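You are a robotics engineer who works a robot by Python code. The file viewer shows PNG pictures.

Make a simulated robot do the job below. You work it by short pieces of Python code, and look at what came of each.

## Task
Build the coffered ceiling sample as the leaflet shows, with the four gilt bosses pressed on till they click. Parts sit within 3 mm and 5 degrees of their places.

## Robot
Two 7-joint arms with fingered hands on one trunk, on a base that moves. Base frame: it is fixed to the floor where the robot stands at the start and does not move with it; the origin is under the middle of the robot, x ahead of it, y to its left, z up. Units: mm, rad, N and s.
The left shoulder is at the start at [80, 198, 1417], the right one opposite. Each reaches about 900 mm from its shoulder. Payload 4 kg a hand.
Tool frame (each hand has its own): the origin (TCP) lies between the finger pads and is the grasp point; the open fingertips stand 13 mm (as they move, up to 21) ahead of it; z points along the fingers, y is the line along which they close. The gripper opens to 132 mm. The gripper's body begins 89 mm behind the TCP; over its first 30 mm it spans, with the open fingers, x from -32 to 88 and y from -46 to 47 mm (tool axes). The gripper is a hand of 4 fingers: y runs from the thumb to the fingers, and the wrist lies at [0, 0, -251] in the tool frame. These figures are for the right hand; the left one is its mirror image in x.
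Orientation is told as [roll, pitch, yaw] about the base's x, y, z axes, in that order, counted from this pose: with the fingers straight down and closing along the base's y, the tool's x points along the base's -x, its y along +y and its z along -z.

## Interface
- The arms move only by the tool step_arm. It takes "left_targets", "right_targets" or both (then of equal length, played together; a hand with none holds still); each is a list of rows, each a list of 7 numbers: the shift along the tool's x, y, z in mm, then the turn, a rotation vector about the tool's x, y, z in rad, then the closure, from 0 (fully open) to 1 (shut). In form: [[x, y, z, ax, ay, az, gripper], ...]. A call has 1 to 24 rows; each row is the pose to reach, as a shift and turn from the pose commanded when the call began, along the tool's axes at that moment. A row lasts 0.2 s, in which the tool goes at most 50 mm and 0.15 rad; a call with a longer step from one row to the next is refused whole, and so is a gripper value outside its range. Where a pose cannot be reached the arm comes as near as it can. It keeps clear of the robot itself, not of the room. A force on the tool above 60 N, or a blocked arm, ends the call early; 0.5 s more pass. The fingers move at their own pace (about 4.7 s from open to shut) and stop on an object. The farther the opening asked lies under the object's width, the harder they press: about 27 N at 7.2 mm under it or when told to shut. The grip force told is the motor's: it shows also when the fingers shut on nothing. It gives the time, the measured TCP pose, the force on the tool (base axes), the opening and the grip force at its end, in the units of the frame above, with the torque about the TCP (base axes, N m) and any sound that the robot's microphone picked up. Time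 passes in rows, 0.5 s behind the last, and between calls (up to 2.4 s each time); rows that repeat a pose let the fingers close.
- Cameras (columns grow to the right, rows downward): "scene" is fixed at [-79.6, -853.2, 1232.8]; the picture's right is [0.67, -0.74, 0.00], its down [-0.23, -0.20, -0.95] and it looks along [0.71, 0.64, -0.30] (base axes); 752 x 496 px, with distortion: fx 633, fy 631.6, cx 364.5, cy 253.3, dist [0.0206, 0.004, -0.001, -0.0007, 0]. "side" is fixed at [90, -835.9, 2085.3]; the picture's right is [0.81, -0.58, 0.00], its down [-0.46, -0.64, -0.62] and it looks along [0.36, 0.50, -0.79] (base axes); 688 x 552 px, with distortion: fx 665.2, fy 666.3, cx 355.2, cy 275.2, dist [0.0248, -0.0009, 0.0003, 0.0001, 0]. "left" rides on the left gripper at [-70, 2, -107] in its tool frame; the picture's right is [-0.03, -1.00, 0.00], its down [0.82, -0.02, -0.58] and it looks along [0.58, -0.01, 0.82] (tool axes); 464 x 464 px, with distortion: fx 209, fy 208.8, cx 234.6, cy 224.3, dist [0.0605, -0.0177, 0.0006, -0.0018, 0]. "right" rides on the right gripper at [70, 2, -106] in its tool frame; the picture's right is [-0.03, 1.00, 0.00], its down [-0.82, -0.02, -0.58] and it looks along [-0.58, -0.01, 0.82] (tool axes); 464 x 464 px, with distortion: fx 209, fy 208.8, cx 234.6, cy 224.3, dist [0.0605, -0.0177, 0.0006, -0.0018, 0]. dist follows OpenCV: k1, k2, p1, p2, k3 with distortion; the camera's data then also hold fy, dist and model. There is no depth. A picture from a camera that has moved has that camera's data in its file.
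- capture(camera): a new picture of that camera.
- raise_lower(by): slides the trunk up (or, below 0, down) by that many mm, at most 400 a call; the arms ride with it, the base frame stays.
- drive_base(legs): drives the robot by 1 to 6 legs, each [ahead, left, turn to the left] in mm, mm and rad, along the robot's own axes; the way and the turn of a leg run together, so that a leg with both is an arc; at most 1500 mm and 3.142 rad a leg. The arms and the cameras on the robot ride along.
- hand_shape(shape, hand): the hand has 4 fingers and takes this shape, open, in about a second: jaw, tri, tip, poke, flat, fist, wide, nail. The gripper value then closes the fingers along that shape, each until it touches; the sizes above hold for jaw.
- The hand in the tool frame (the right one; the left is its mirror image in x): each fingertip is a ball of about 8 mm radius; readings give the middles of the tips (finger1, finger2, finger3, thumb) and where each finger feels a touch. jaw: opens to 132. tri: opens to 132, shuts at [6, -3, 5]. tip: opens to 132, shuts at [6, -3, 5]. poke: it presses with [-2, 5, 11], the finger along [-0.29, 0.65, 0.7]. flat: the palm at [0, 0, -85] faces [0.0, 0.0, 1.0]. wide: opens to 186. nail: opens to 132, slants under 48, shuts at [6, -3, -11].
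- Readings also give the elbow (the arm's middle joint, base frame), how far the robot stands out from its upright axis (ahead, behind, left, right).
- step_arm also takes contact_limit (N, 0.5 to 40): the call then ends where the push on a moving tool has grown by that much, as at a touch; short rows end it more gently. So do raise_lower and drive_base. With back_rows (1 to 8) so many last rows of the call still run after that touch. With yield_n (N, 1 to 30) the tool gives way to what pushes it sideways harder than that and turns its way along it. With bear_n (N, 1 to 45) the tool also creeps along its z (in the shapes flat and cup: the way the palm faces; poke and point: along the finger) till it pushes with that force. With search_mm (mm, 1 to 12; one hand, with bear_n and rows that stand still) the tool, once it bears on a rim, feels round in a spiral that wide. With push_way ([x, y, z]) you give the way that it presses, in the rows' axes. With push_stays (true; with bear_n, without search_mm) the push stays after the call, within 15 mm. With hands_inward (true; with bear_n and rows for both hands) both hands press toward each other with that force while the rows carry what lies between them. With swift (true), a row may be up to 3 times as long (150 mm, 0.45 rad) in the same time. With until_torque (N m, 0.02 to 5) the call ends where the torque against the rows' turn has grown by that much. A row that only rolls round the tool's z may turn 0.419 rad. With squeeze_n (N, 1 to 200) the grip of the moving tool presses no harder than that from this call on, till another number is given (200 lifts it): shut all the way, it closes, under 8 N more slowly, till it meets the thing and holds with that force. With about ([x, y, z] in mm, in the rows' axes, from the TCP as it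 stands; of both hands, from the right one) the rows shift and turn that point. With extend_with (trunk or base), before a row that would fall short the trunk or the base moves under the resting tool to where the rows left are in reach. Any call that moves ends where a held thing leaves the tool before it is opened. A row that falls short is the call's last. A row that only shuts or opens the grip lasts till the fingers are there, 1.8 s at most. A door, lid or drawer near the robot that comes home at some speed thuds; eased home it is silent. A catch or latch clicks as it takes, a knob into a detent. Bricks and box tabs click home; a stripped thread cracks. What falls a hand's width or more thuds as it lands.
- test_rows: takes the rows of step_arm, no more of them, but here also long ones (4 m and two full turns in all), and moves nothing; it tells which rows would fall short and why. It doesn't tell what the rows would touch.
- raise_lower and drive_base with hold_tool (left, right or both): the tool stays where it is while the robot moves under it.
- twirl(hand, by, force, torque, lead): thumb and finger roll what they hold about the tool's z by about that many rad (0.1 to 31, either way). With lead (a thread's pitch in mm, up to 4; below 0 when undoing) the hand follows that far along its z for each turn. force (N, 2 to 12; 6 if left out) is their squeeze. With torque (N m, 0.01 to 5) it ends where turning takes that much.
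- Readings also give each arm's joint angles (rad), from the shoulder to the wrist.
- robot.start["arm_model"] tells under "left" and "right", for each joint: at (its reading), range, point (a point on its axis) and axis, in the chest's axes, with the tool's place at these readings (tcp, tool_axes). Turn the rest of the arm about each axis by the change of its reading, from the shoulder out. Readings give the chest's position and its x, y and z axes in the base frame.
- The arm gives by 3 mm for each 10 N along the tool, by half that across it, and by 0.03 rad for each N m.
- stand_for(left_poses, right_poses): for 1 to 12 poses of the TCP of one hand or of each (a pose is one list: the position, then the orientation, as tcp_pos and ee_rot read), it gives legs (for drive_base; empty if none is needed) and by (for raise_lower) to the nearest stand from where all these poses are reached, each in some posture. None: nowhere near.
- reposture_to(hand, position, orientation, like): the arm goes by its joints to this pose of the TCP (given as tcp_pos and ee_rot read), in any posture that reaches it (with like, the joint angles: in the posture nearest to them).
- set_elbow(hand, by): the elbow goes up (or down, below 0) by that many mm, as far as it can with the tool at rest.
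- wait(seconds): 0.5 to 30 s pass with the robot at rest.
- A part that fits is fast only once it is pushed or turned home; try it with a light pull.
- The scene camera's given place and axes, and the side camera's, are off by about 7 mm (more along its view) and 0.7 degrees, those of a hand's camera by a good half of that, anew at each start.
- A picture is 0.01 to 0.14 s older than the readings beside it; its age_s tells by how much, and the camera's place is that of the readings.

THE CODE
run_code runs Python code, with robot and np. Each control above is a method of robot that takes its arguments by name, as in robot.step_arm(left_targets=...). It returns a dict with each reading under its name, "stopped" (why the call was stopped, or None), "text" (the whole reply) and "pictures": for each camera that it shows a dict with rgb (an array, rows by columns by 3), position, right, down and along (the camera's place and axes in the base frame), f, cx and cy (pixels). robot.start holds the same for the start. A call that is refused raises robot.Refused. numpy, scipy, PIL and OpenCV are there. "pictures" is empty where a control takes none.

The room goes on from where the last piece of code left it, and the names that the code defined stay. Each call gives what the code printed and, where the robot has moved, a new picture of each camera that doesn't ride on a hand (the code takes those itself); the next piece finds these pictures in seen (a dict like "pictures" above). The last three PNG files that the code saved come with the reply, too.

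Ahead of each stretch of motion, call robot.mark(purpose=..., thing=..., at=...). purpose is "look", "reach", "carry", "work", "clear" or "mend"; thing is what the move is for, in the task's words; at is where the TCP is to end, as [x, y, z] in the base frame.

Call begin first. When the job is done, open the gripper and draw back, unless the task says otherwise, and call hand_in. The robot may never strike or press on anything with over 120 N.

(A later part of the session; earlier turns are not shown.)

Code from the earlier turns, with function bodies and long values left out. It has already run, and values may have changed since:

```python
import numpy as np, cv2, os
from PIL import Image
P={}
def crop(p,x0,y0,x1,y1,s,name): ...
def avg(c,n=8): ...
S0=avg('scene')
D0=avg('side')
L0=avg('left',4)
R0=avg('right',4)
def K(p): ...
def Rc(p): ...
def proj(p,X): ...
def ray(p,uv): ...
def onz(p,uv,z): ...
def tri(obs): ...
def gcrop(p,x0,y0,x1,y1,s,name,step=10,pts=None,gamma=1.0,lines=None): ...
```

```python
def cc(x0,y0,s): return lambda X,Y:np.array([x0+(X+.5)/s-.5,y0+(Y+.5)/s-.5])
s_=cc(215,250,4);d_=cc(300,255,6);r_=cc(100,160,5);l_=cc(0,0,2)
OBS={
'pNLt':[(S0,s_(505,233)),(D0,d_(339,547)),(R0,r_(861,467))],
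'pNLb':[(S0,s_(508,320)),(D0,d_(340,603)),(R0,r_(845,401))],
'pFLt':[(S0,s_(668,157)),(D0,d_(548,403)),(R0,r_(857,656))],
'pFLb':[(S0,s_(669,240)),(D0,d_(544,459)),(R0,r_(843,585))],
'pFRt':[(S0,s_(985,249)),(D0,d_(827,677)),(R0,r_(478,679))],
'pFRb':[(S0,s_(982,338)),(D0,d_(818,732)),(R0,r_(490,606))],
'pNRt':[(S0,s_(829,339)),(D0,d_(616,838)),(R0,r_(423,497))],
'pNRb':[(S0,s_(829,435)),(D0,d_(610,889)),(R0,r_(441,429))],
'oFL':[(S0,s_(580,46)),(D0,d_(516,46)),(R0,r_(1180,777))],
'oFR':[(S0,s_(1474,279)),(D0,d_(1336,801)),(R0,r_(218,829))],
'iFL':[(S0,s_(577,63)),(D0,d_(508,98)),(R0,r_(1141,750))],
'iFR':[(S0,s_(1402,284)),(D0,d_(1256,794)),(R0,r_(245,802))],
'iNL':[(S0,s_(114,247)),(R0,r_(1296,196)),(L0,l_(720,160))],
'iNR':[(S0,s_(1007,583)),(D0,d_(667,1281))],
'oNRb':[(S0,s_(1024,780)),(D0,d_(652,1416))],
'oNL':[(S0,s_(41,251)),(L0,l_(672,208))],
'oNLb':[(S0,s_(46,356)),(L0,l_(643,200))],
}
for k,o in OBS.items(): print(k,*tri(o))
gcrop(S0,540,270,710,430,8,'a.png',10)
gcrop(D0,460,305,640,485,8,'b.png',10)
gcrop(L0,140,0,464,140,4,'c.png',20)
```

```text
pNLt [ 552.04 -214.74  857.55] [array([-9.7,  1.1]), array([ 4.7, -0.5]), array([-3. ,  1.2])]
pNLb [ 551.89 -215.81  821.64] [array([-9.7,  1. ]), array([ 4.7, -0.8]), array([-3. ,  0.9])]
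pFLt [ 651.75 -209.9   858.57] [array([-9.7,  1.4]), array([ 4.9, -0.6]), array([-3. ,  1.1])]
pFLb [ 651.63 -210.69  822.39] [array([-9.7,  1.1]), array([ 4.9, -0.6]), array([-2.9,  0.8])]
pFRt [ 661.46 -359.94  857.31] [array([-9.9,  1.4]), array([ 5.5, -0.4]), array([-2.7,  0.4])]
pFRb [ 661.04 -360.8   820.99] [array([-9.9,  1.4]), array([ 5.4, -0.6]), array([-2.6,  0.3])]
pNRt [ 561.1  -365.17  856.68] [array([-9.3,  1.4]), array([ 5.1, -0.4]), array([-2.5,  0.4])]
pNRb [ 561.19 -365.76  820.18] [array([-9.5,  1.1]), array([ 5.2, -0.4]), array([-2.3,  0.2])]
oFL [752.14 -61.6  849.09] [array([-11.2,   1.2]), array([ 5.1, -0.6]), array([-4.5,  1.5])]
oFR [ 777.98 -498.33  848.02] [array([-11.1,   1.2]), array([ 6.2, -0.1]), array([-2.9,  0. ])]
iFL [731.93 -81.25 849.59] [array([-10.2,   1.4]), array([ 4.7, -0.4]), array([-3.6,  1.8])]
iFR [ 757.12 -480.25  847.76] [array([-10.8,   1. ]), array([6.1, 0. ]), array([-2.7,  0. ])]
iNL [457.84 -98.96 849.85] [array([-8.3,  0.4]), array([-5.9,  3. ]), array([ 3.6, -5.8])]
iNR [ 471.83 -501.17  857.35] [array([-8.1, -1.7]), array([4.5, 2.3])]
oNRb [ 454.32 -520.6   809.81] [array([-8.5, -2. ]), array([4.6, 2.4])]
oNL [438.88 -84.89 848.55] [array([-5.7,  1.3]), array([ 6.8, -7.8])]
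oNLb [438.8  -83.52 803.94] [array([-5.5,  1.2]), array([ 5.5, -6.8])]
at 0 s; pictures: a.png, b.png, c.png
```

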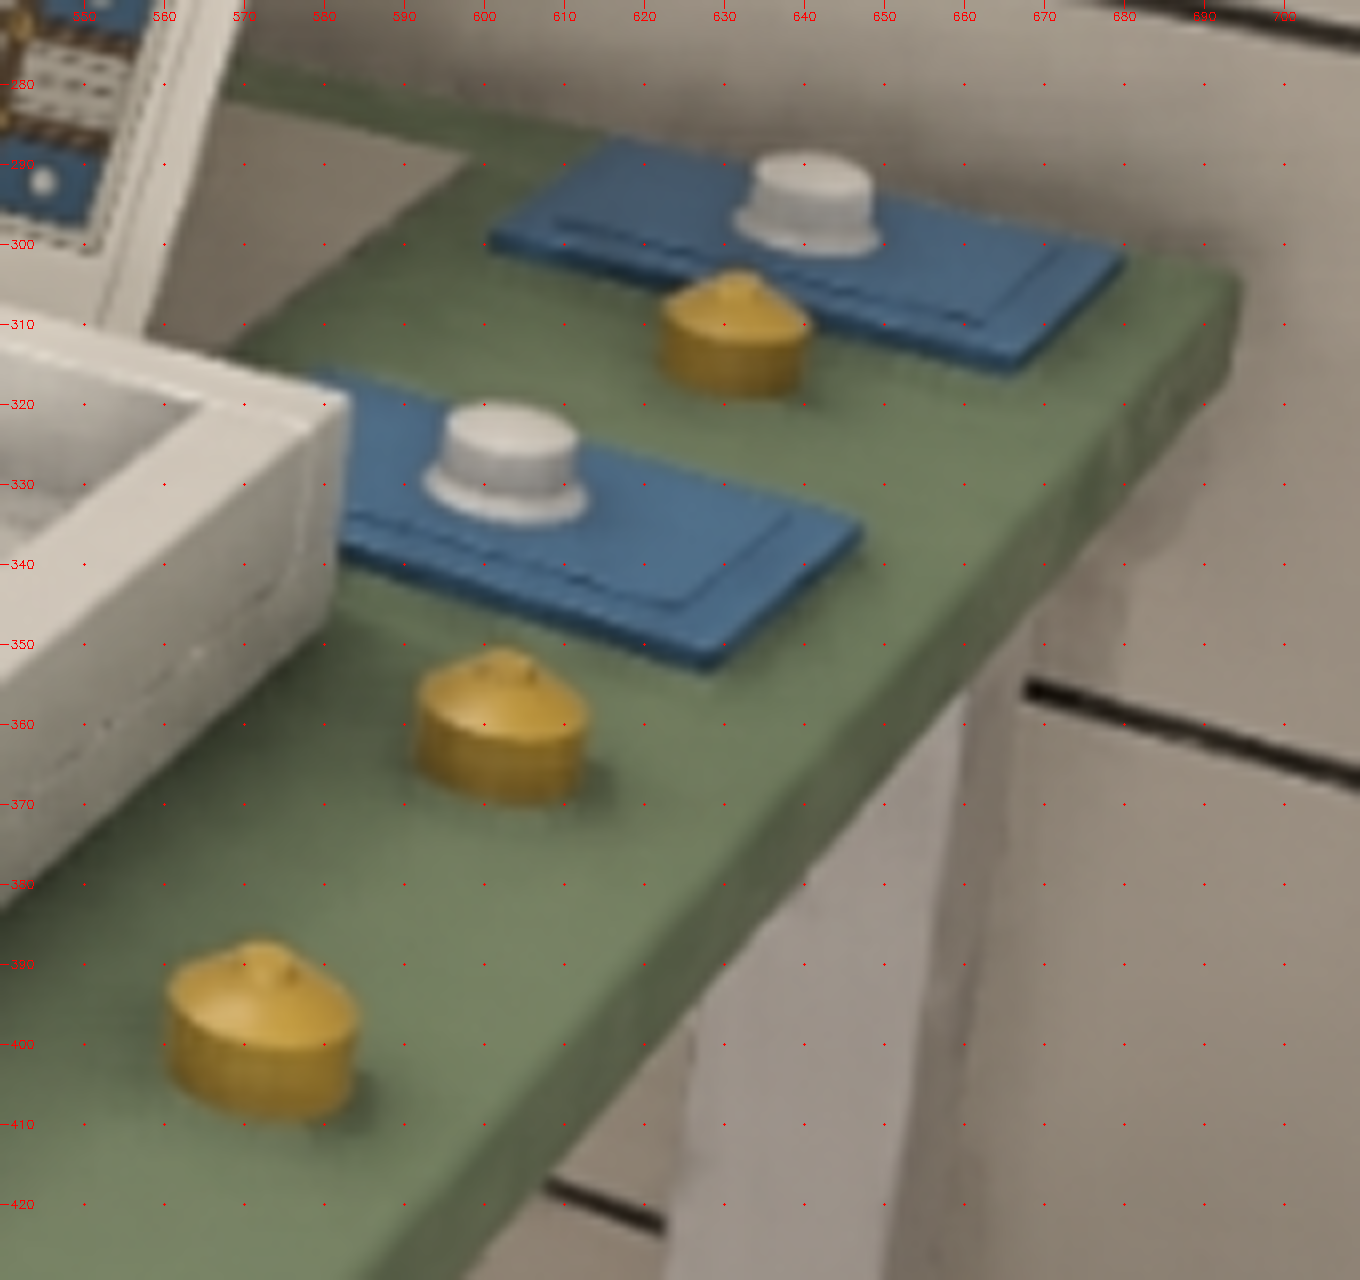

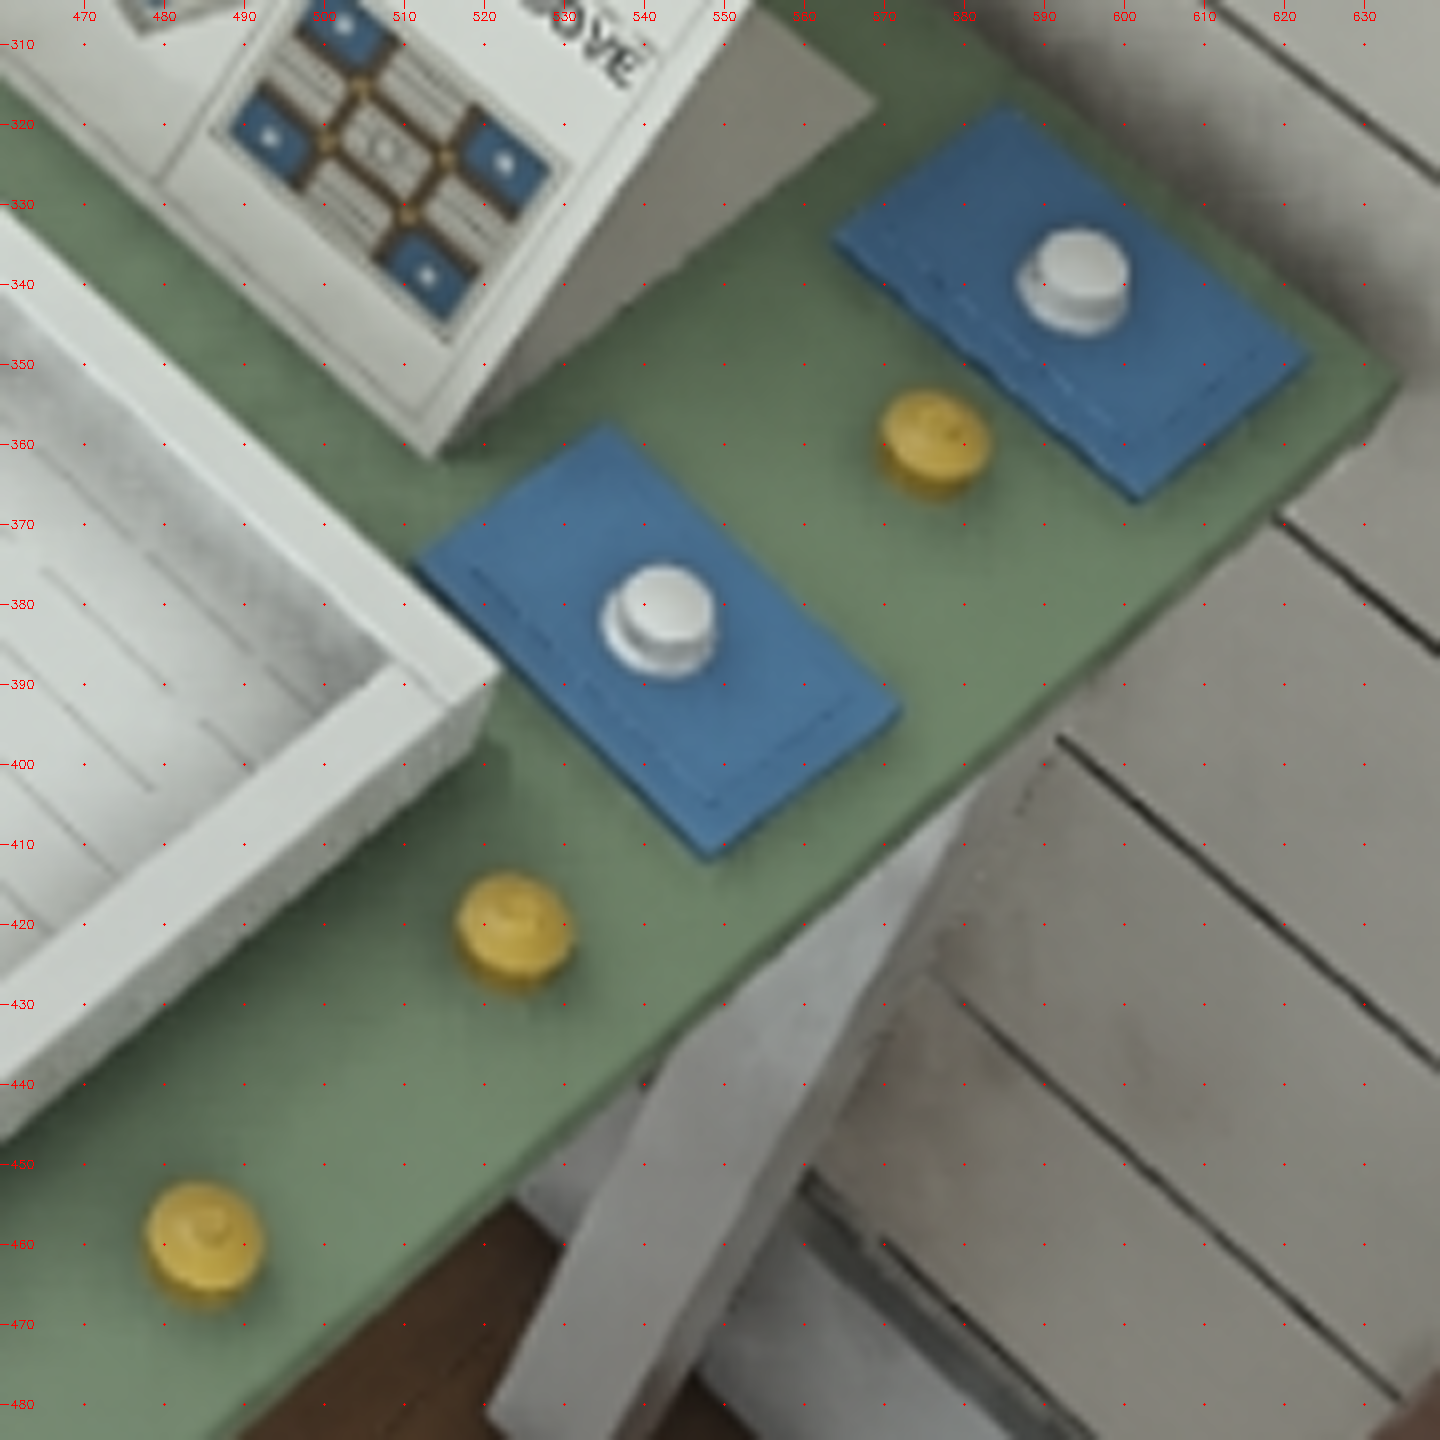

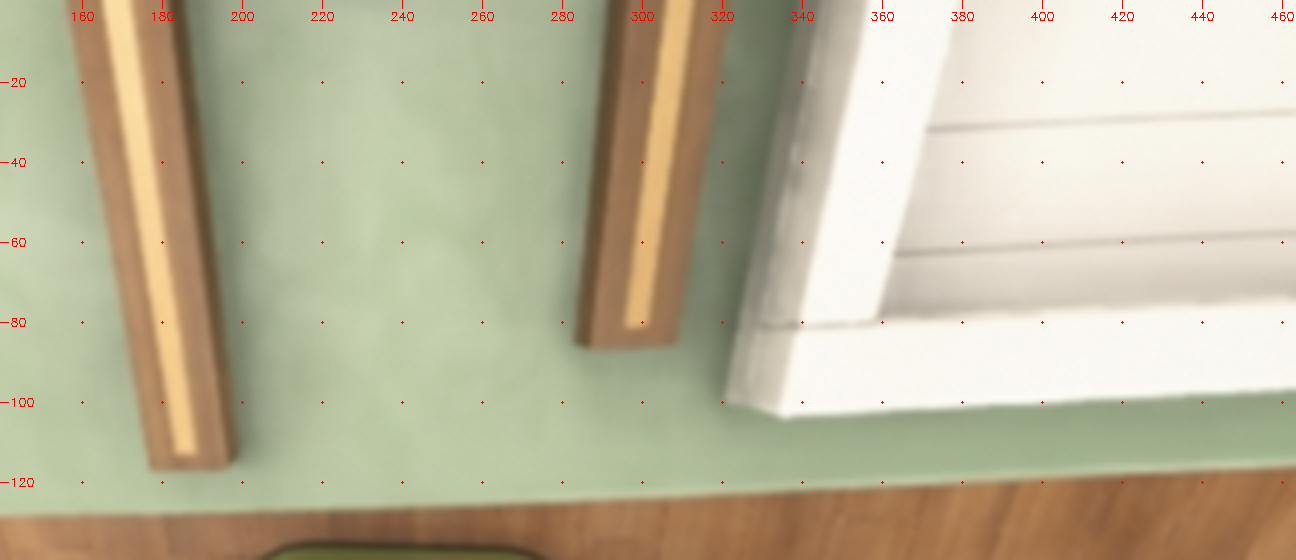

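```python
from scipy.spatial.transform import Rotation as Rot
from scipy.optimize import least_squares
R00=np.diag([-1.,1,-1])
def Rtool(rpy): return Rot.from_euler('xyz',rpy).as_matrix()@R00
def rpy_of(R): return Rot.from_matrix(R@R00.T).as_euler('xyz')
st=robot.start
def tips(r,h): return np.array(r[h+'_tcp_pos'])+np.array(r[h+'_fingertips'])@Rtool(r[h+'_ee_rot']).T
def sph(p,C,rad,n=24):
    d=C-p['position'];D=np.linalg.norm(d);d=d/D
    a=np.cross(d,[0.3,0.2,1]);a/=np.linalg.norm(a);b=np.cross(d,a)
    t=np.linspace(0,2*np.pi,n+1);rr=rad*D/np.sqrt(D*D-rad*rad)
    return proj(p,C+rr*(np.cos(t)[:,None]*a+np.sin(t)[:,None]*b))
TP=np.vstack([tips(st,'left'),tips(st,'right')])
print(TP)
print(proj(S0,TP),proj(D0,TP))
gcrop(S0,95,160,345,285,6,'a.png',10,lines=[sph(S0,t,8) for t in TP])
gcrop(D0,205,240,345,420,8,'b.png',10,lines=[sph(D0,t,8) for t in TP])
a=gcrop(L0,40,150,440,290,3,None,20,lines=[sph(L0,t,8) for t in TP[:4]],gamma=0.6)
b=gcrop(R0,40,150,440,290,3,None,20,lines=[sph(R0,t,8) for t in TP[4:]],gamma=0.6)
Image.fromarray(np.vstack([a,b])).save('c.png')
r=robot.capture(camera='left');print(r.keys()); print(r['text'])
```

```text
[[ 404.97  106.58 1009.26]
 [ 369.26  106.22 1008.54]
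 [ 369.02  -41.38 1008.84]
 [ 405.02  -41.02 1008.26]
 [ 354.82 -193.82 1008.24]
 [ 390.32 -194.79 1008.31]
 [ 390.77 -343.29 1008.46]
 [ 354.37 -342.62 1008.69]]
[[123.41 196.59]
 [102.09 200.71]
 [152.02 216.23]
 [174.32 212.08]
 [206.32 238.95]
 [230.02 233.33]
 [309.09 256.83]
 [284.59 264.03]] [[218.14 238.14]
 [203.41 245.83]
 [237.65 290.81]
 [253.06 282.61]
 [270.92 346.7 ]
 [287.06 337.79]
 [331.05 394.06]
 [314.02 404.44]]
dict_keys(['stopped', 'text', 'taken', 'pictures'])
taken
at 0 s; pictures: a.png, b.png, c.png
```

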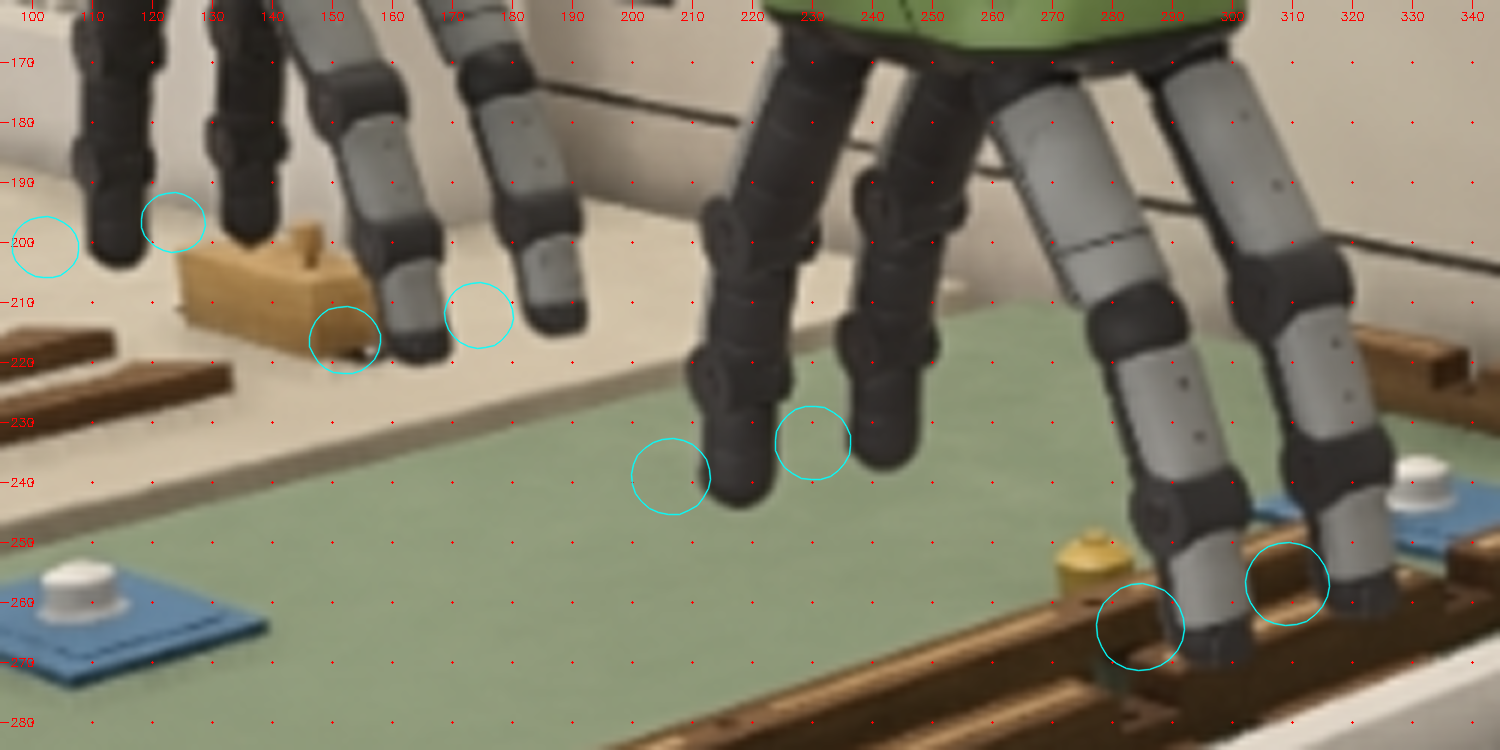

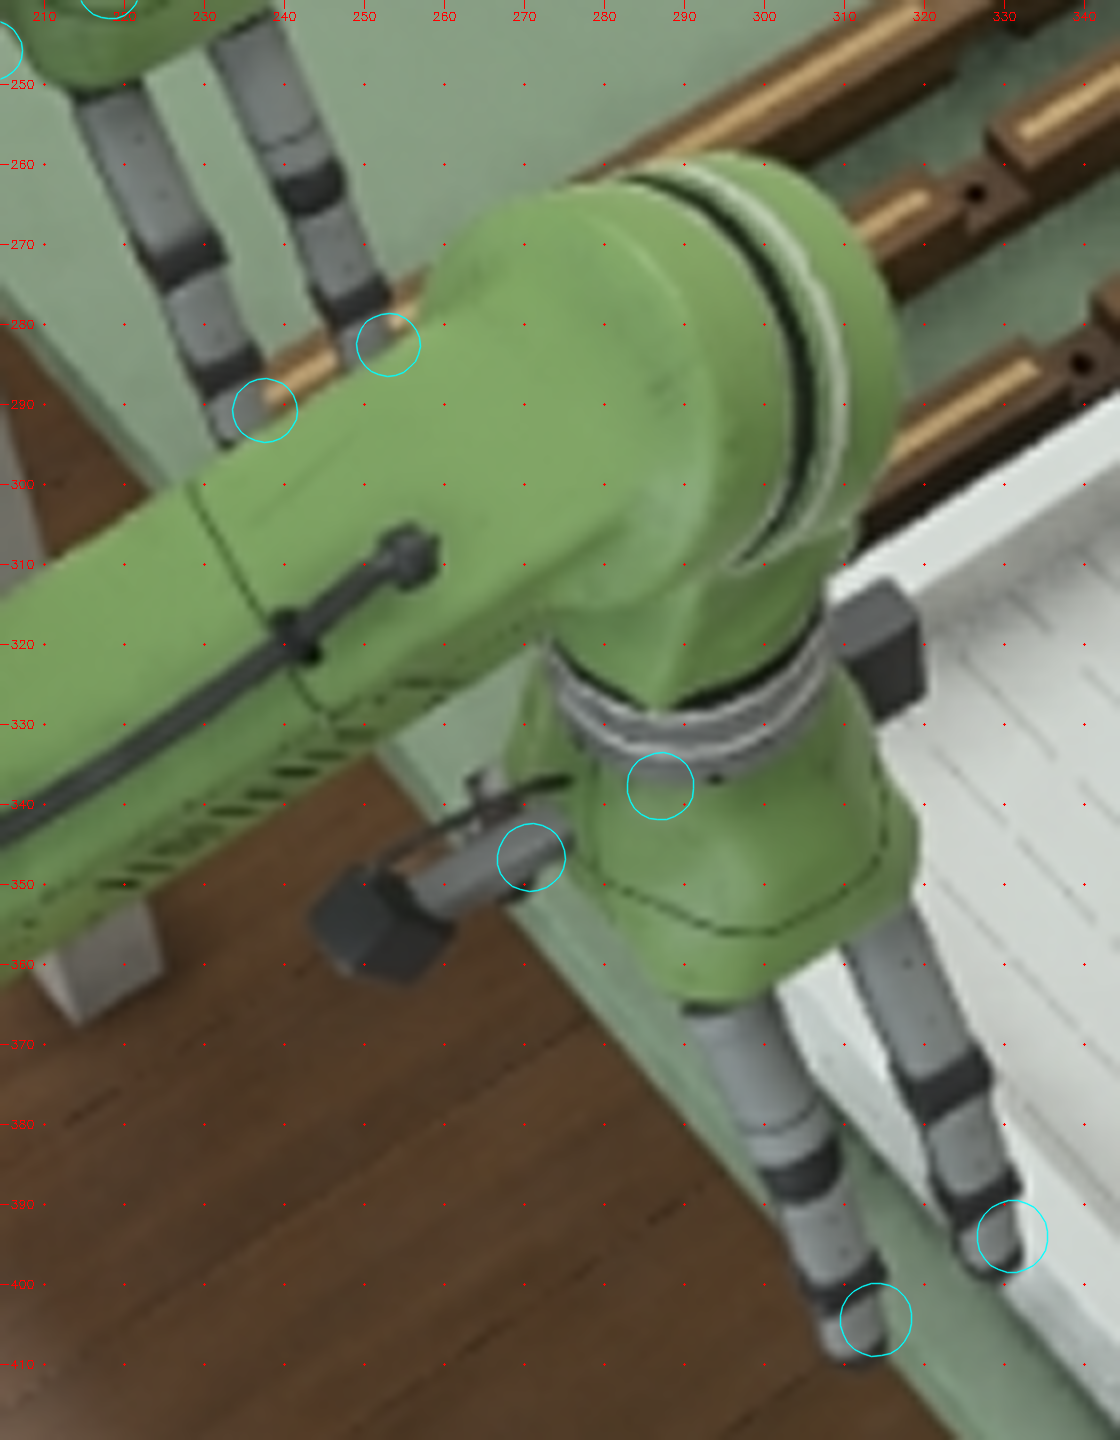

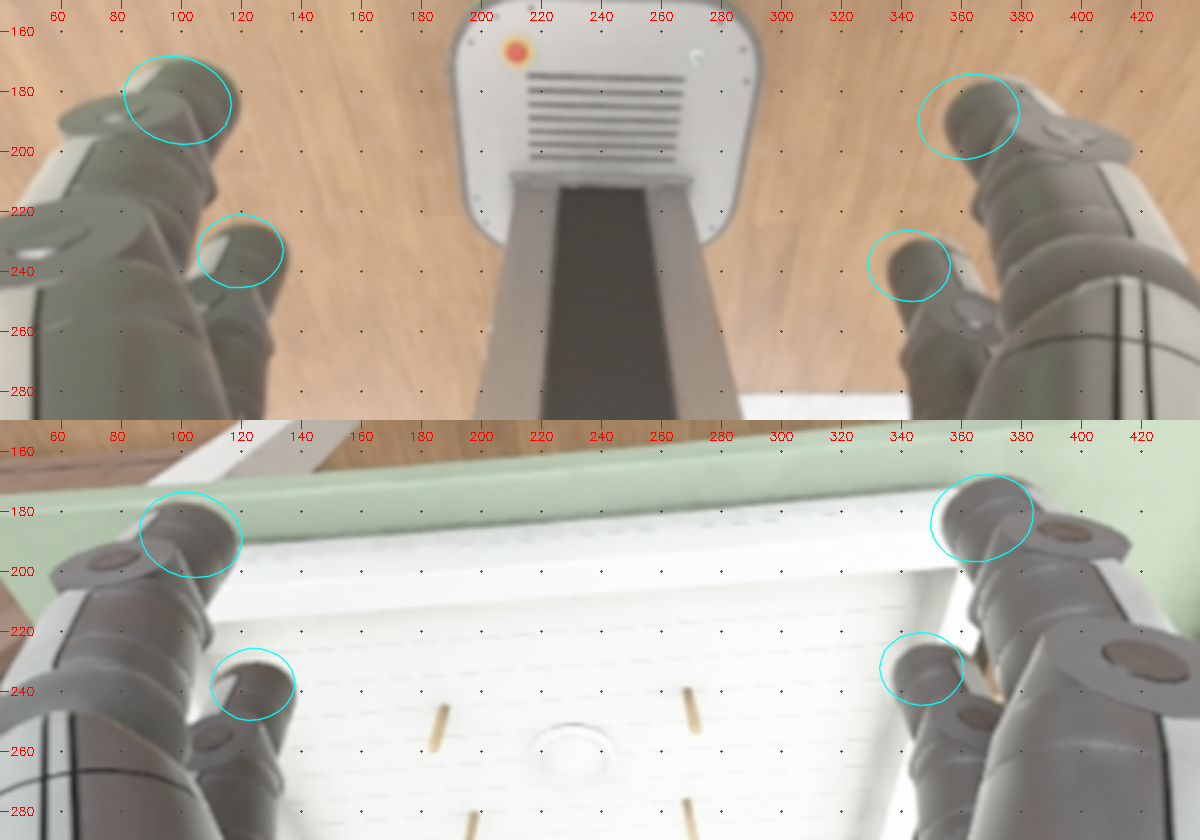

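```python
gcrop(S0,140,200,380,340,6,'a.png',10,gamma=0.7)
gcrop(D0,270,130,450,320,8,'b.png',10,gamma=0.7)
a=gcrop(S0,25,235,165,295,8,None,10,gamma=0.8)
b=gcrop(D0,130,160,270,260,8,None,10,gamma=0.8)
Image.fromarray(np.vstack([a,b])).save('c.png')
```

```text
at 0 s; pictures: a.png, b.png, c.png
```

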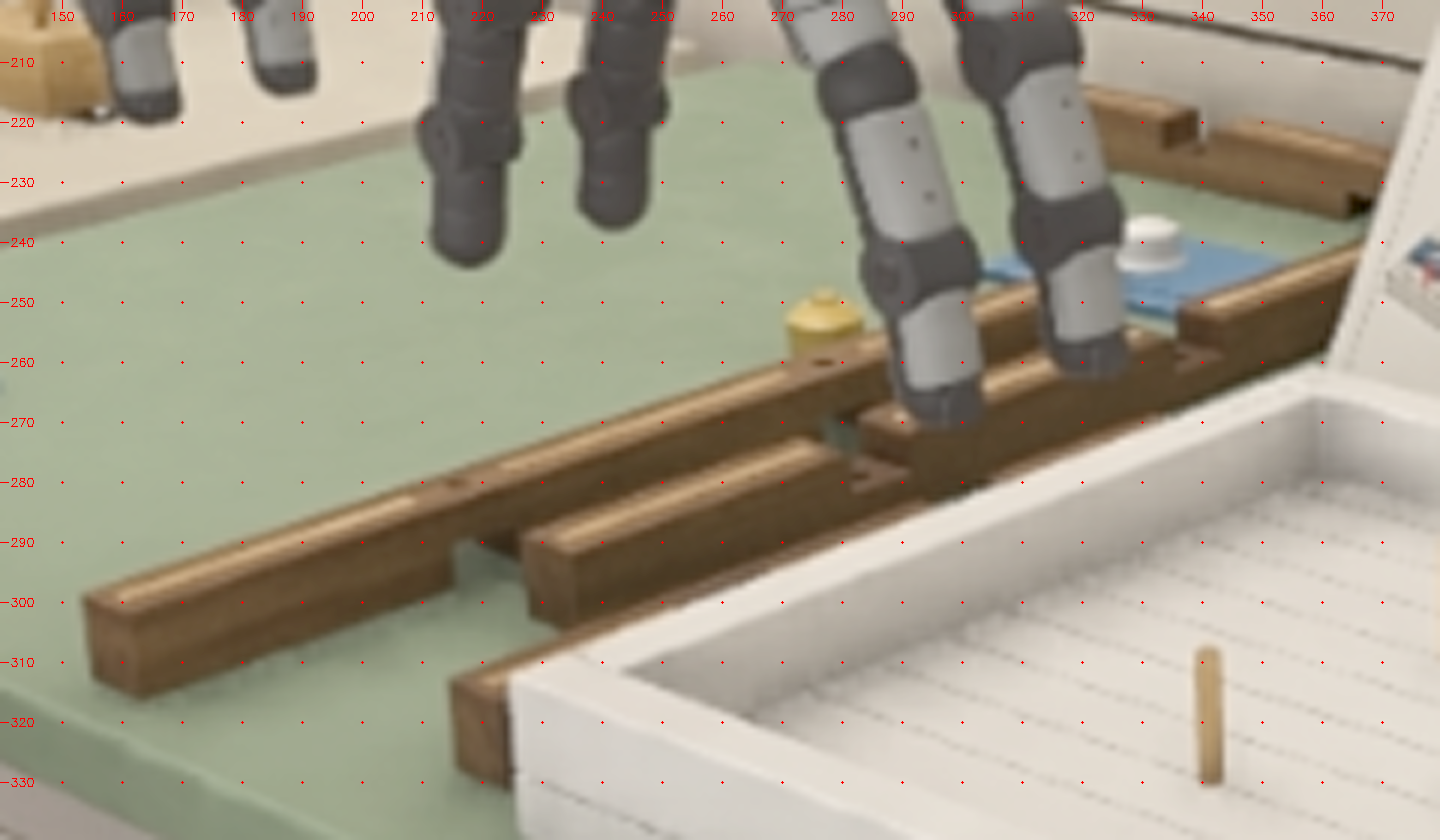

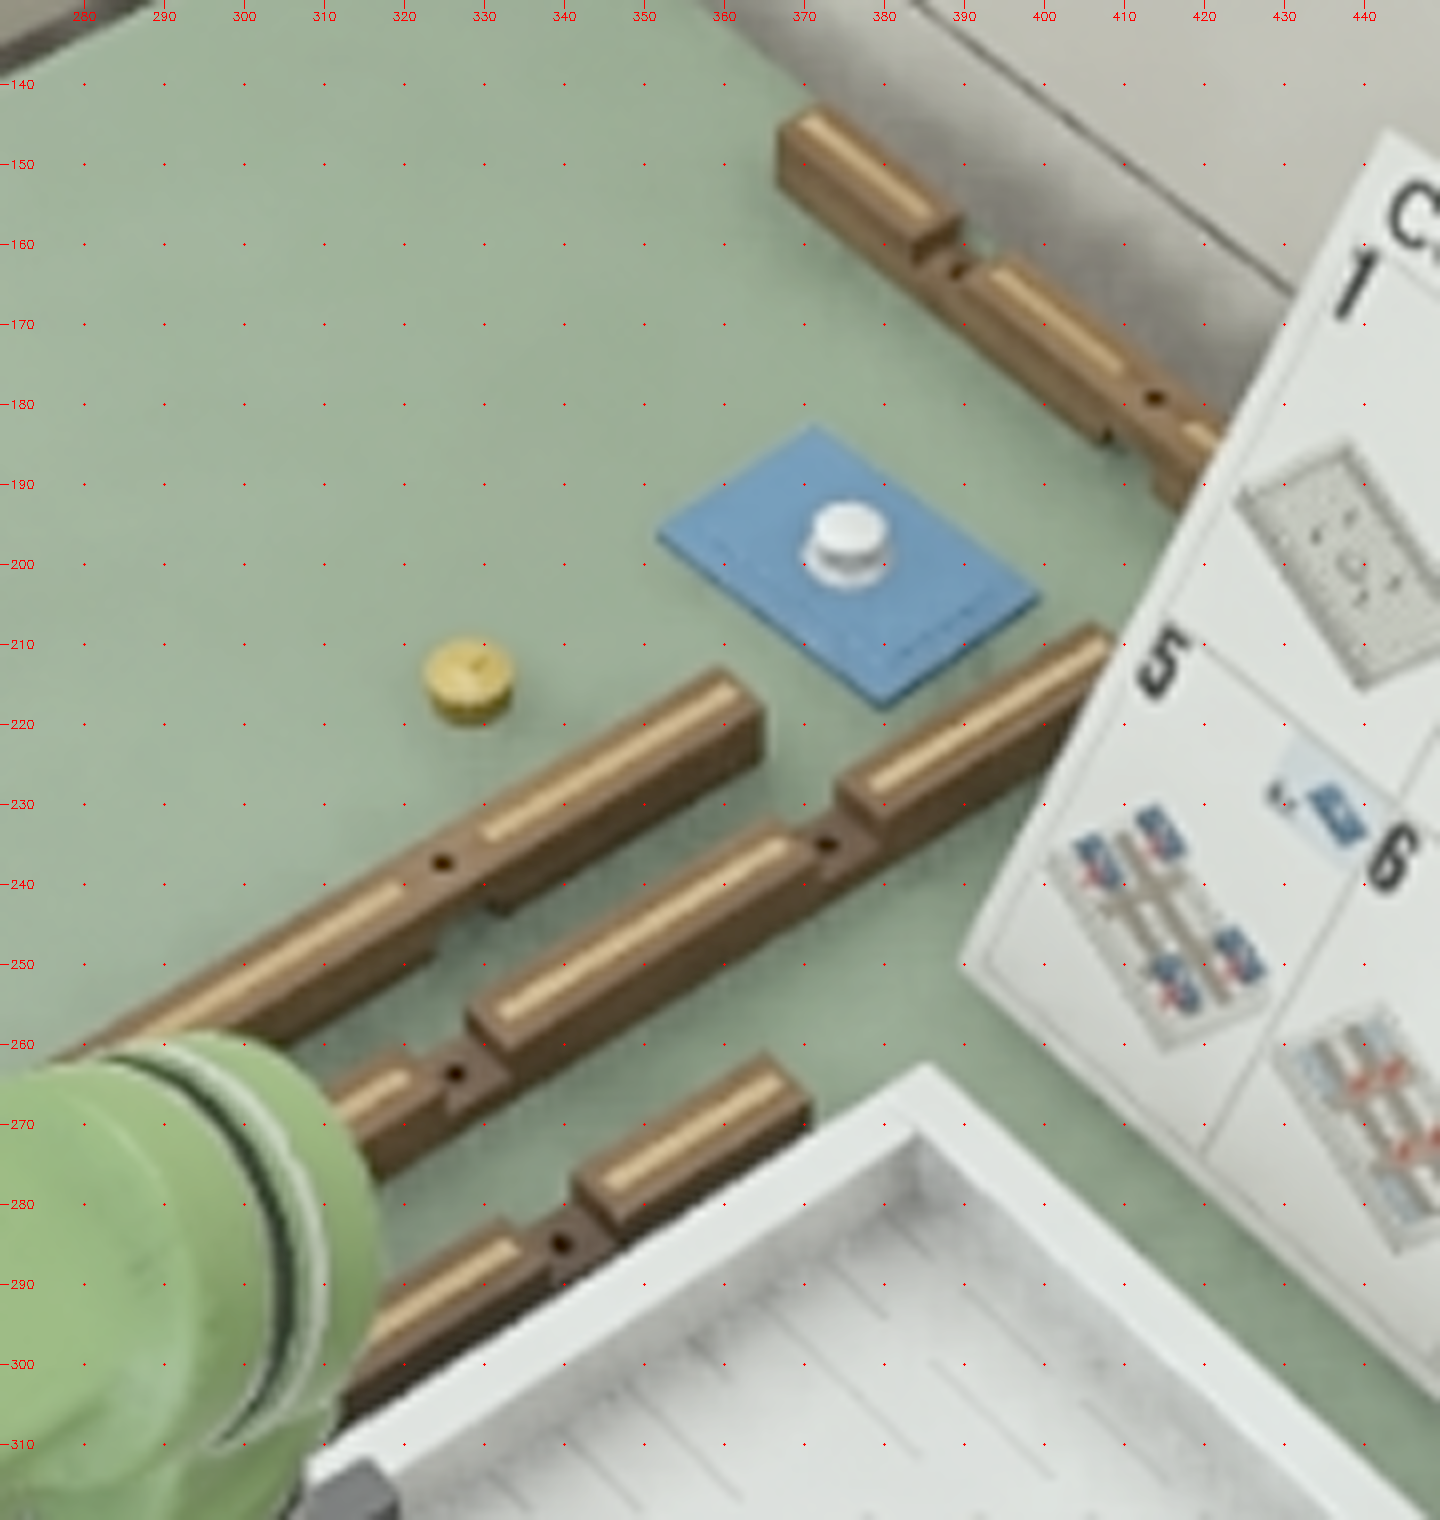

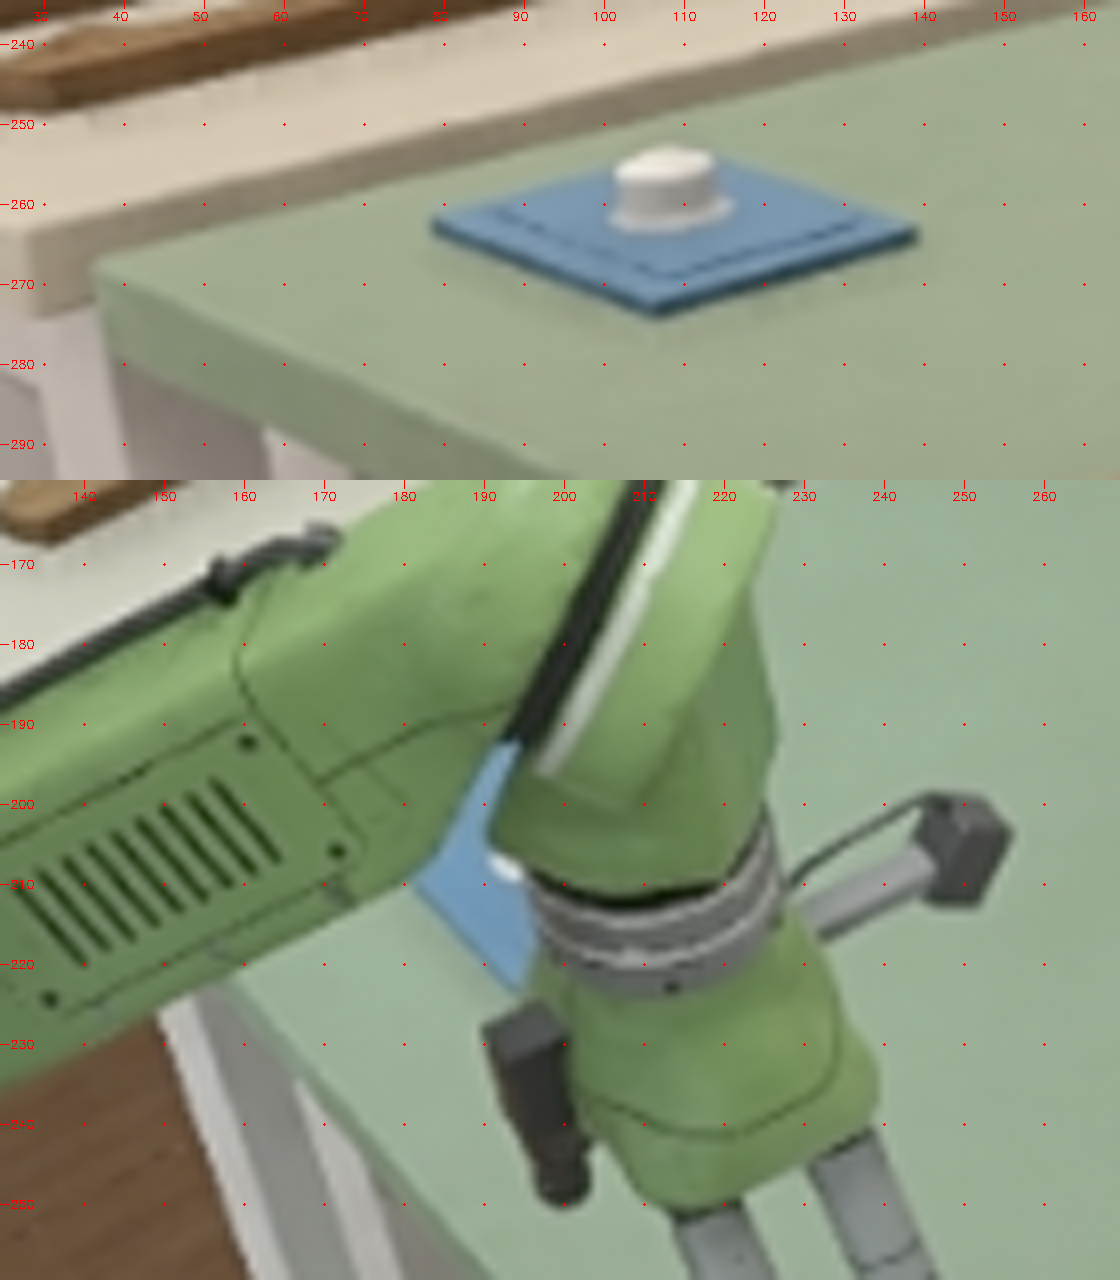

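```python
S0['cam']='scene';D0['cam']='side';L0['cam']='left';R0['cam']='right'
S0['id']='S0';D0['id']='D0';L0['id']='L0';R0['id']='R0'
s2=cc(140,200,6);d2=cc(270,130,8);s3=cc(540,270,8);d3=cc(460,305,8);l2=cc(140,0,4)
OBS['iNL'][2]=(L0,l2(878,318));OBS['oNL'][1]=(L0,l2(783,417));OBS['oNLb'][1]=(L0,l2(727,402))
OBS.update({
'B_h2':[(S0,s2(822,362)),(D0,d2(443,862))],
'A_h1':[(S0,s2(861,475)),(D0,d2(456,1074))],
'A_h2':[(S0,s2(1184,356)),(D0,d2(827,845))],
'B_nl':[(S0,s2(83,598)),(L0,l2(150,470))],
'B_nr':[(S0,s2(131,615)),(L0,l2(229,468))],
'C_nl':[(S0,s2(450,681)),(L0,l2(590,349))],
'boss1':[(S0,s3(265,955)),(D0,d3(211,1222))],
'boss2':[(S0,s3(508,660)),(D0,d3(521,910))],
'boss3':[(S0,s3(740,280)),(D0,d3(941,421))],
'boss4':[(S0,s2(825,294)),(D0,d2(469,660))],
'knob1':[(S0,s3(512,430)),(D0,d3(667,604))],
'knob2':[(S0,s3(813,174)),(D0,d3(1083,266))],
'knob3':[(S0,s2(1149,226)),(D0,d2(850,528))],
'P1c1':[(S0,s3(711,653)),(D0,d3(711,855))],
'P1c2':[(S0,s3(866,526)),(D0,d3(906,703))],
'P2c0':[(S0,s3(490,233)),(D0,d3(833,234))],
'P2c1':[(S0,s3(1014,360)),(D0,d3(1139,496))],
'P2c2':[(S0,s3(1129,252)),(D0,d3(1313,352))],
'leafTL':[(S0,cc(350,120,5)(267,62)),(D0,d2(1386,128))],
'leafTR':[(S0,cc(350,120,5)(1280,151)),(D0,cc(380,135,6)(1257,711))],
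'leaffoot':[(S0,s3(477,156)),(D0,d3(878,102))],
})
s4=cc(95,160,6);d4=cc(205,240,8)
KNOWN=[(S0,s4(*u),TP[i],1.0) for i,u in enumerate([(250,215),(118,238),(420,334),(556,306),(738,472),(884,436),(1358,580),(1212,626)])]
KNOWN+=[(D0,d4(992,1249),TP[6],1.0),(D0,d4(854,1335),TP[7],1.0)]
for i,sh in enumerate([(11,2),(10,7),(16,6),(22,4)]): KNOWN.append((L0,proj(L0,TP[i])[0]+np.array(sh)/3,TP[i],2.5))
for i,sh in enumerate([(7,1),(9,7),(4,10),(0,6)]): KNOWN.append((R0,proj(R0,TP[4+i])[0]+np.array(sh)/3,TP[4+i],2.5))
SAMEZ=[['pNLt','pFLt','pFRt','pNRt'],['pNLb','pFLb','pFRb','pNRb'],['oFL','oFR','iFL','iFR','iNL','iNR','oNL'],['oNRb','oNLb'],['B_h2','B_nl','B_nr','C_nl'],['A_h1','A_h2'],['boss1','boss2','boss3','boss4'],['knob1','knob2','knob3'],['P1c1','P1c2','P2c0','P2c1','P2c2']]
CAL={c:np.zeros(6) for c in ['scene','side','left','right']};PIC={}
def appl(p,c):
    q=dict(p);R=Rc(p);u,_,vt=np.linalg.svd(R);R=u@vt
    q['position']=p['position']+c[:3]@R
    R2=Rot.from_rotvec(c[3:]).as_matrix()@R
    q['right'],q['down'],q['along']=R2;return q
def C(p): return appl(p,CAL[p['cam']]+PIC.get(p['id'],np.zeros(6)))
PTS={}
EXTRA=[]
def BA(verbose=True):
    names=list(OBS);cams=list(CAL)
    pics={}
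    for o in OBS.values():
        for e in o: pics[e[0]['id']]=e[0]
    for e in KNOWN: pics[e[0]['id']]=e[0]
    hp=[k for k,p in pics.items() if p['cam'] in('left','right')]
    x0=np.concatenate([CAL[c] for c in cams]+[PIC.get(k,np.zeros(6)) for k in hp]+[PTS[n] if n in PTS else tri([(C(e[0]),e[1]) for e in OBS[n]])[0] for n in names])
    def un(x):
        cal={c:x[6*i:6*i+6] for i,c in enumerate(cams)};o=24
        pic={k:x[o+6*i:o+6*i+6] for i,k in enumerate(hp)};o+=6*len(hp)
        return cal,pic,{n:x[o+3*i:o+3*i+3] for i,n in enumerate(names)}
    by={k:[] for k in pics}
    for n in names:
        for e in OBS[n]: by[e[0]['id']].append((n,e[1],e[2] if len(e)>2 else 0.4))
    def f(x):
        cal,pic,pts=un(x);res=[]
        Q={k:appl(p,cal[p['cam']]+pic.get(k,0)) for k,p in pics.items()}
        for k,L in by.items():
            if L: res.append(((proj(Q[k],[pts[e[0]] for e in L])-np.array([e[1] for e in L]))/np.array([e[2] for e in L])[:,None]).ravel())
        for p,uv,X,s in KNOWN: res.append((proj(Q[p['id']],X)[0]-uv)/s)
        for c in cams: res.append(cal[c]/(np.array([5,5,8,.01,.01,.01]) if c in('scene','side') else np.array([2.5,2.5,4,.006,.006,.006])))
        for k in hp: res.append(pic[k]/np.array([.4,.4,.4,.0012,.0012,.0012]))
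        for g in SAMEZ:
            z=np.array([pts[n][2] for n in g]);res.append((z-z.mean())/0.3)
        for e in EXTRA: res.append(np.atleast_1d(e(pts)))
        return np.concatenate(res)
    s=least_squares(f,x0,loss='soft_l1',f_scale=2,x_scale='jac')
    cal,pic,pts=un(s.x);CAL.update(cal);PIC.update(pic);PTS.update(pts)
    sd=np.sqrt(np.diag(np.linalg.inv(s.jac.T@s.jac)));cs,_,ps=un(sd)
    print('cost',s.cost,len(s.fun)-len(x0))
    for c in cams: print(c,CAL[c][:3],np.degrees(CAL[c][3:]),'sd',cs[c][:3],np.degrees(cs[c][3:]))
    if verbose:
        for n in names:
            if verbose is True or any(n.startswith(v) for v in verbose): print(n,PTS[n],'sd',ps[n].round(1),' '.join(e[0]['id']+str((proj(C(e[0]),PTS[n])[0]-e[1]).round(1)) for e in OBS[n]))
for k in ['NL','FL','FR','NR']: EXTRA.append(lambda P,k=k:(P['p'+k+'t'][:2]-P['p'+k+'b'][:2])/0.1)
BA()
```

```text
cost 26.985394203143343 143
scene [ 2.29 -3.08  9.33] [ 0.33  1.33 -0.15] sd [1.81 1.26 2.99] [0.09 0.13 0.08]
side [-0.57 -0.43  2.12] [-0.07 -0.24 -0.09] sd [3.46 3.96 4.73] [0.16 0.14 0.15]
left [-2.31 -0.88  1.32] [-0.11  0.11  0.13] sd [1.17 1.03 1.08] [0.26 0.28 0.23]
right [-0.93 -1.23  1.21] [ 0.05  0.   -0.41] sd [0.95 0.91 0.96] [0.17 0.18 0.16]
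pNLt [ 548.32 -211.69  858.24] sd [1.2 0.9 0.9] S0[ 0.1 -0.1] D0[0.1 0.3] R0[-0.1  0.2]
pNLb [ 548.33 -211.71  821.99] sd [1.2 0.9 1. ] S0[-0.1 -0.1] D0[-0.1 -0.2] R0[ 0.1 -0.3]
pFLt [ 647.85 -206.03  858.35] sd [1.6 1.1 0.9] S0[0.3 0.2] D0[-0.   0.2] R0[0.1 0.1]
pFLb [ 647.85 -206.04  822.03] sd [1.6 1.1 1. ] S0[ 0.1 -0. ] D0[-0.1 -0.1] R0[ 0.3 -0.3]
pFRt [ 656.17 -355.77  858.32] sd [1.6 1.2 0.9] S0[0.1 0. ] D0[0.1 0.3] R0[-0.1  0.1]
pFRb [ 656.17 -355.78  822.01] sd [1.6 1.2 1. ] S0[-0.1  0. ] D0[-0.1 -0.3] R0[ 0.2 -0.1]
pNRt [ 556.62 -361.23  858.27] sd [1.2 1.  0.9] S0[0.2 0. ] D0[-0.   0.1] R0[-0.2  0.2]
pNRb [ 556.62 -361.25  821.97] sd [1.2 1.  1. ] S0[-0.2 -0.2] D0[-0.  -0.1] R0[ 0.1 -0.2]
oFL [748.68 -56.91 848.44] sd [2.1 1.7 0.9] S0[-0.9 -0.5] D0[ 0.1 -0.1] R0[-0.8  0.2]
oFR [ 772.07 -492.15  848.57] sd [2.1 1.7 0.9] S0[0.1 0. ] D0[-0.1 -0.1] R0[0. 0.]
iFL [728.7  -76.42 848.51] sd [2.  1.6 0.9] S0[0. 0.] D0[-0.2  0.2] R0[0.  0.4]
iFR [ 751.17 -474.35  848.53] sd [2.  1.6 0.9] S0[ 0.1 -0.2] D0[-0.1  0.2] R0[ 0.1 -0. ]
iNL [454.14 -92.78 848.54] sd [0.8 0.9 0.9] S0[ 0.1 -0.2] R0[-0.1 -0.2] L0[-0. -0.]
iNR [ 476.29 -489.74  848.76] sd [1.3 1.4 0.9] S0[-0.   0.9] D0[ 0.1 -0.7]
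oNRb [ 456.67 -511.    803.98] sd [1.3 1.4 1.1] S0[-0.1 -0.1] D0[0.1 0.2]
oNL [432.23 -75.56 848.55] sd [0.8 1.  0.9] S0[-0.2  0. ] L0[ 0.1 -0.1]
oNLb [431.84 -74.78 804.06] sd [0.9 1.1 1.1] S0[0.3 0. ] L0[-0.1  0.1]
B_h2 [684.73 110.51 827.99] sd [2.1 2.  1. ] S0[0.2 0.3] D0[-0.2 -0.2]
A_h1 [645.02  44.42 815.66] sd [2.1 2.2 1.5] S0[-0.1 -0.2] D0[0.2 0.1]
A_h2 [795.17  52.32 815.71] sd [2.8 2.4 1.5] S0[-0.4  0.1] D0[0.6 0. ]
B_nl [411.88 105.62 827.85] sd [0.9 1.2 1. ] S0[-0.  -0.3] L0[0.1 0. ]
B_nr [413.32  81.51 827.98] sd [0.9 1.2 1. ] S0[0.1 0.1] L0[-0.1  0. ]
C_nl [446.09 -24.24 827.96] sd [0.8 1.  1. ] S0[-0.3  0.1] L0[ 0.1 -0.1]
boss1 [ 617.66 -553.38  822.98] sd [1.7 1.7 1.2] S0[ 0.1 -0.1] D0[-0.2  0.1]
boss2 [ 740.43 -538.48  823.02] sd [2.2 1.8 1.2] S0[-0.1 -0. ] D0[0.1 0.1]
boss3 [ 938.46 -501.03  823.04] sd [3.  2.1 1.2] S0[-0.   0.1] D0[ 0. -0.]
boss4 [743.61 181.57 823.07] sd [2.5 2.5 1.2] S0[0.1 0.2] D0[-0.1 -0.1]
knob1 [ 835.86 -497.62  822.9 ] sd [2.6 1.9 1.4] S0[-0.1 -0.2] D0[0.  0.2]
knob2 [1008.73 -489.32  822.96] sd [3.4 2.3 1.4] S0[0.1 0.1] D0[-0.1 -0.1]
knob3 [880.87 157.02 822.97] sd [3.  2.7 1.4] S0[0.1 0.2] D0[-0.1 -0.1]
P1c1 [ 801.12 -551.83  805.94] sd [2.4 2.  1.4] S0[0.1 0.2] D0[-0.1 -0.1]
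P1c2 [ 875.77 -551.64  805.85] sd [2.7 2.1 1.4] S0[-0.1 -0.3] D0[0.  0.2]
P2c0 [ 971.58 -435.66  805.9 ] sd [3.1 2.2 1.4] S0[ 0.1 -0. ] D0[-0.2 -0.1]
P2c1 [ 975.79 -544.62  805.9 ] sd [3.2 2.3 1.4] S0[ 0. -0.] D0[-0.  0.]
P2c2 [1051.54 -542.12  805.94] sd [3.6 2.5 1.4] S0[-0.2  0.1] D0[0.2 0. ]
leafTL [ 950.66    4.88 1065.83] sd [3.1 2.4 1.5] S0[0.2 0. ] D0[-0.3 -0.1]
leafTR [ 976.03 -413.12 1066.28] sd [2.9 2.  1.4] S0[0.1 0. ] D0[-0.1 -0. ]
leaffoot [1017.27 -412.01  804.85] sd [3.6 2.3 1.9] S0[-0.2 -0. ] D0[0.2 0.1]
at 0 s; pictures: none, as the robot has not moved
```

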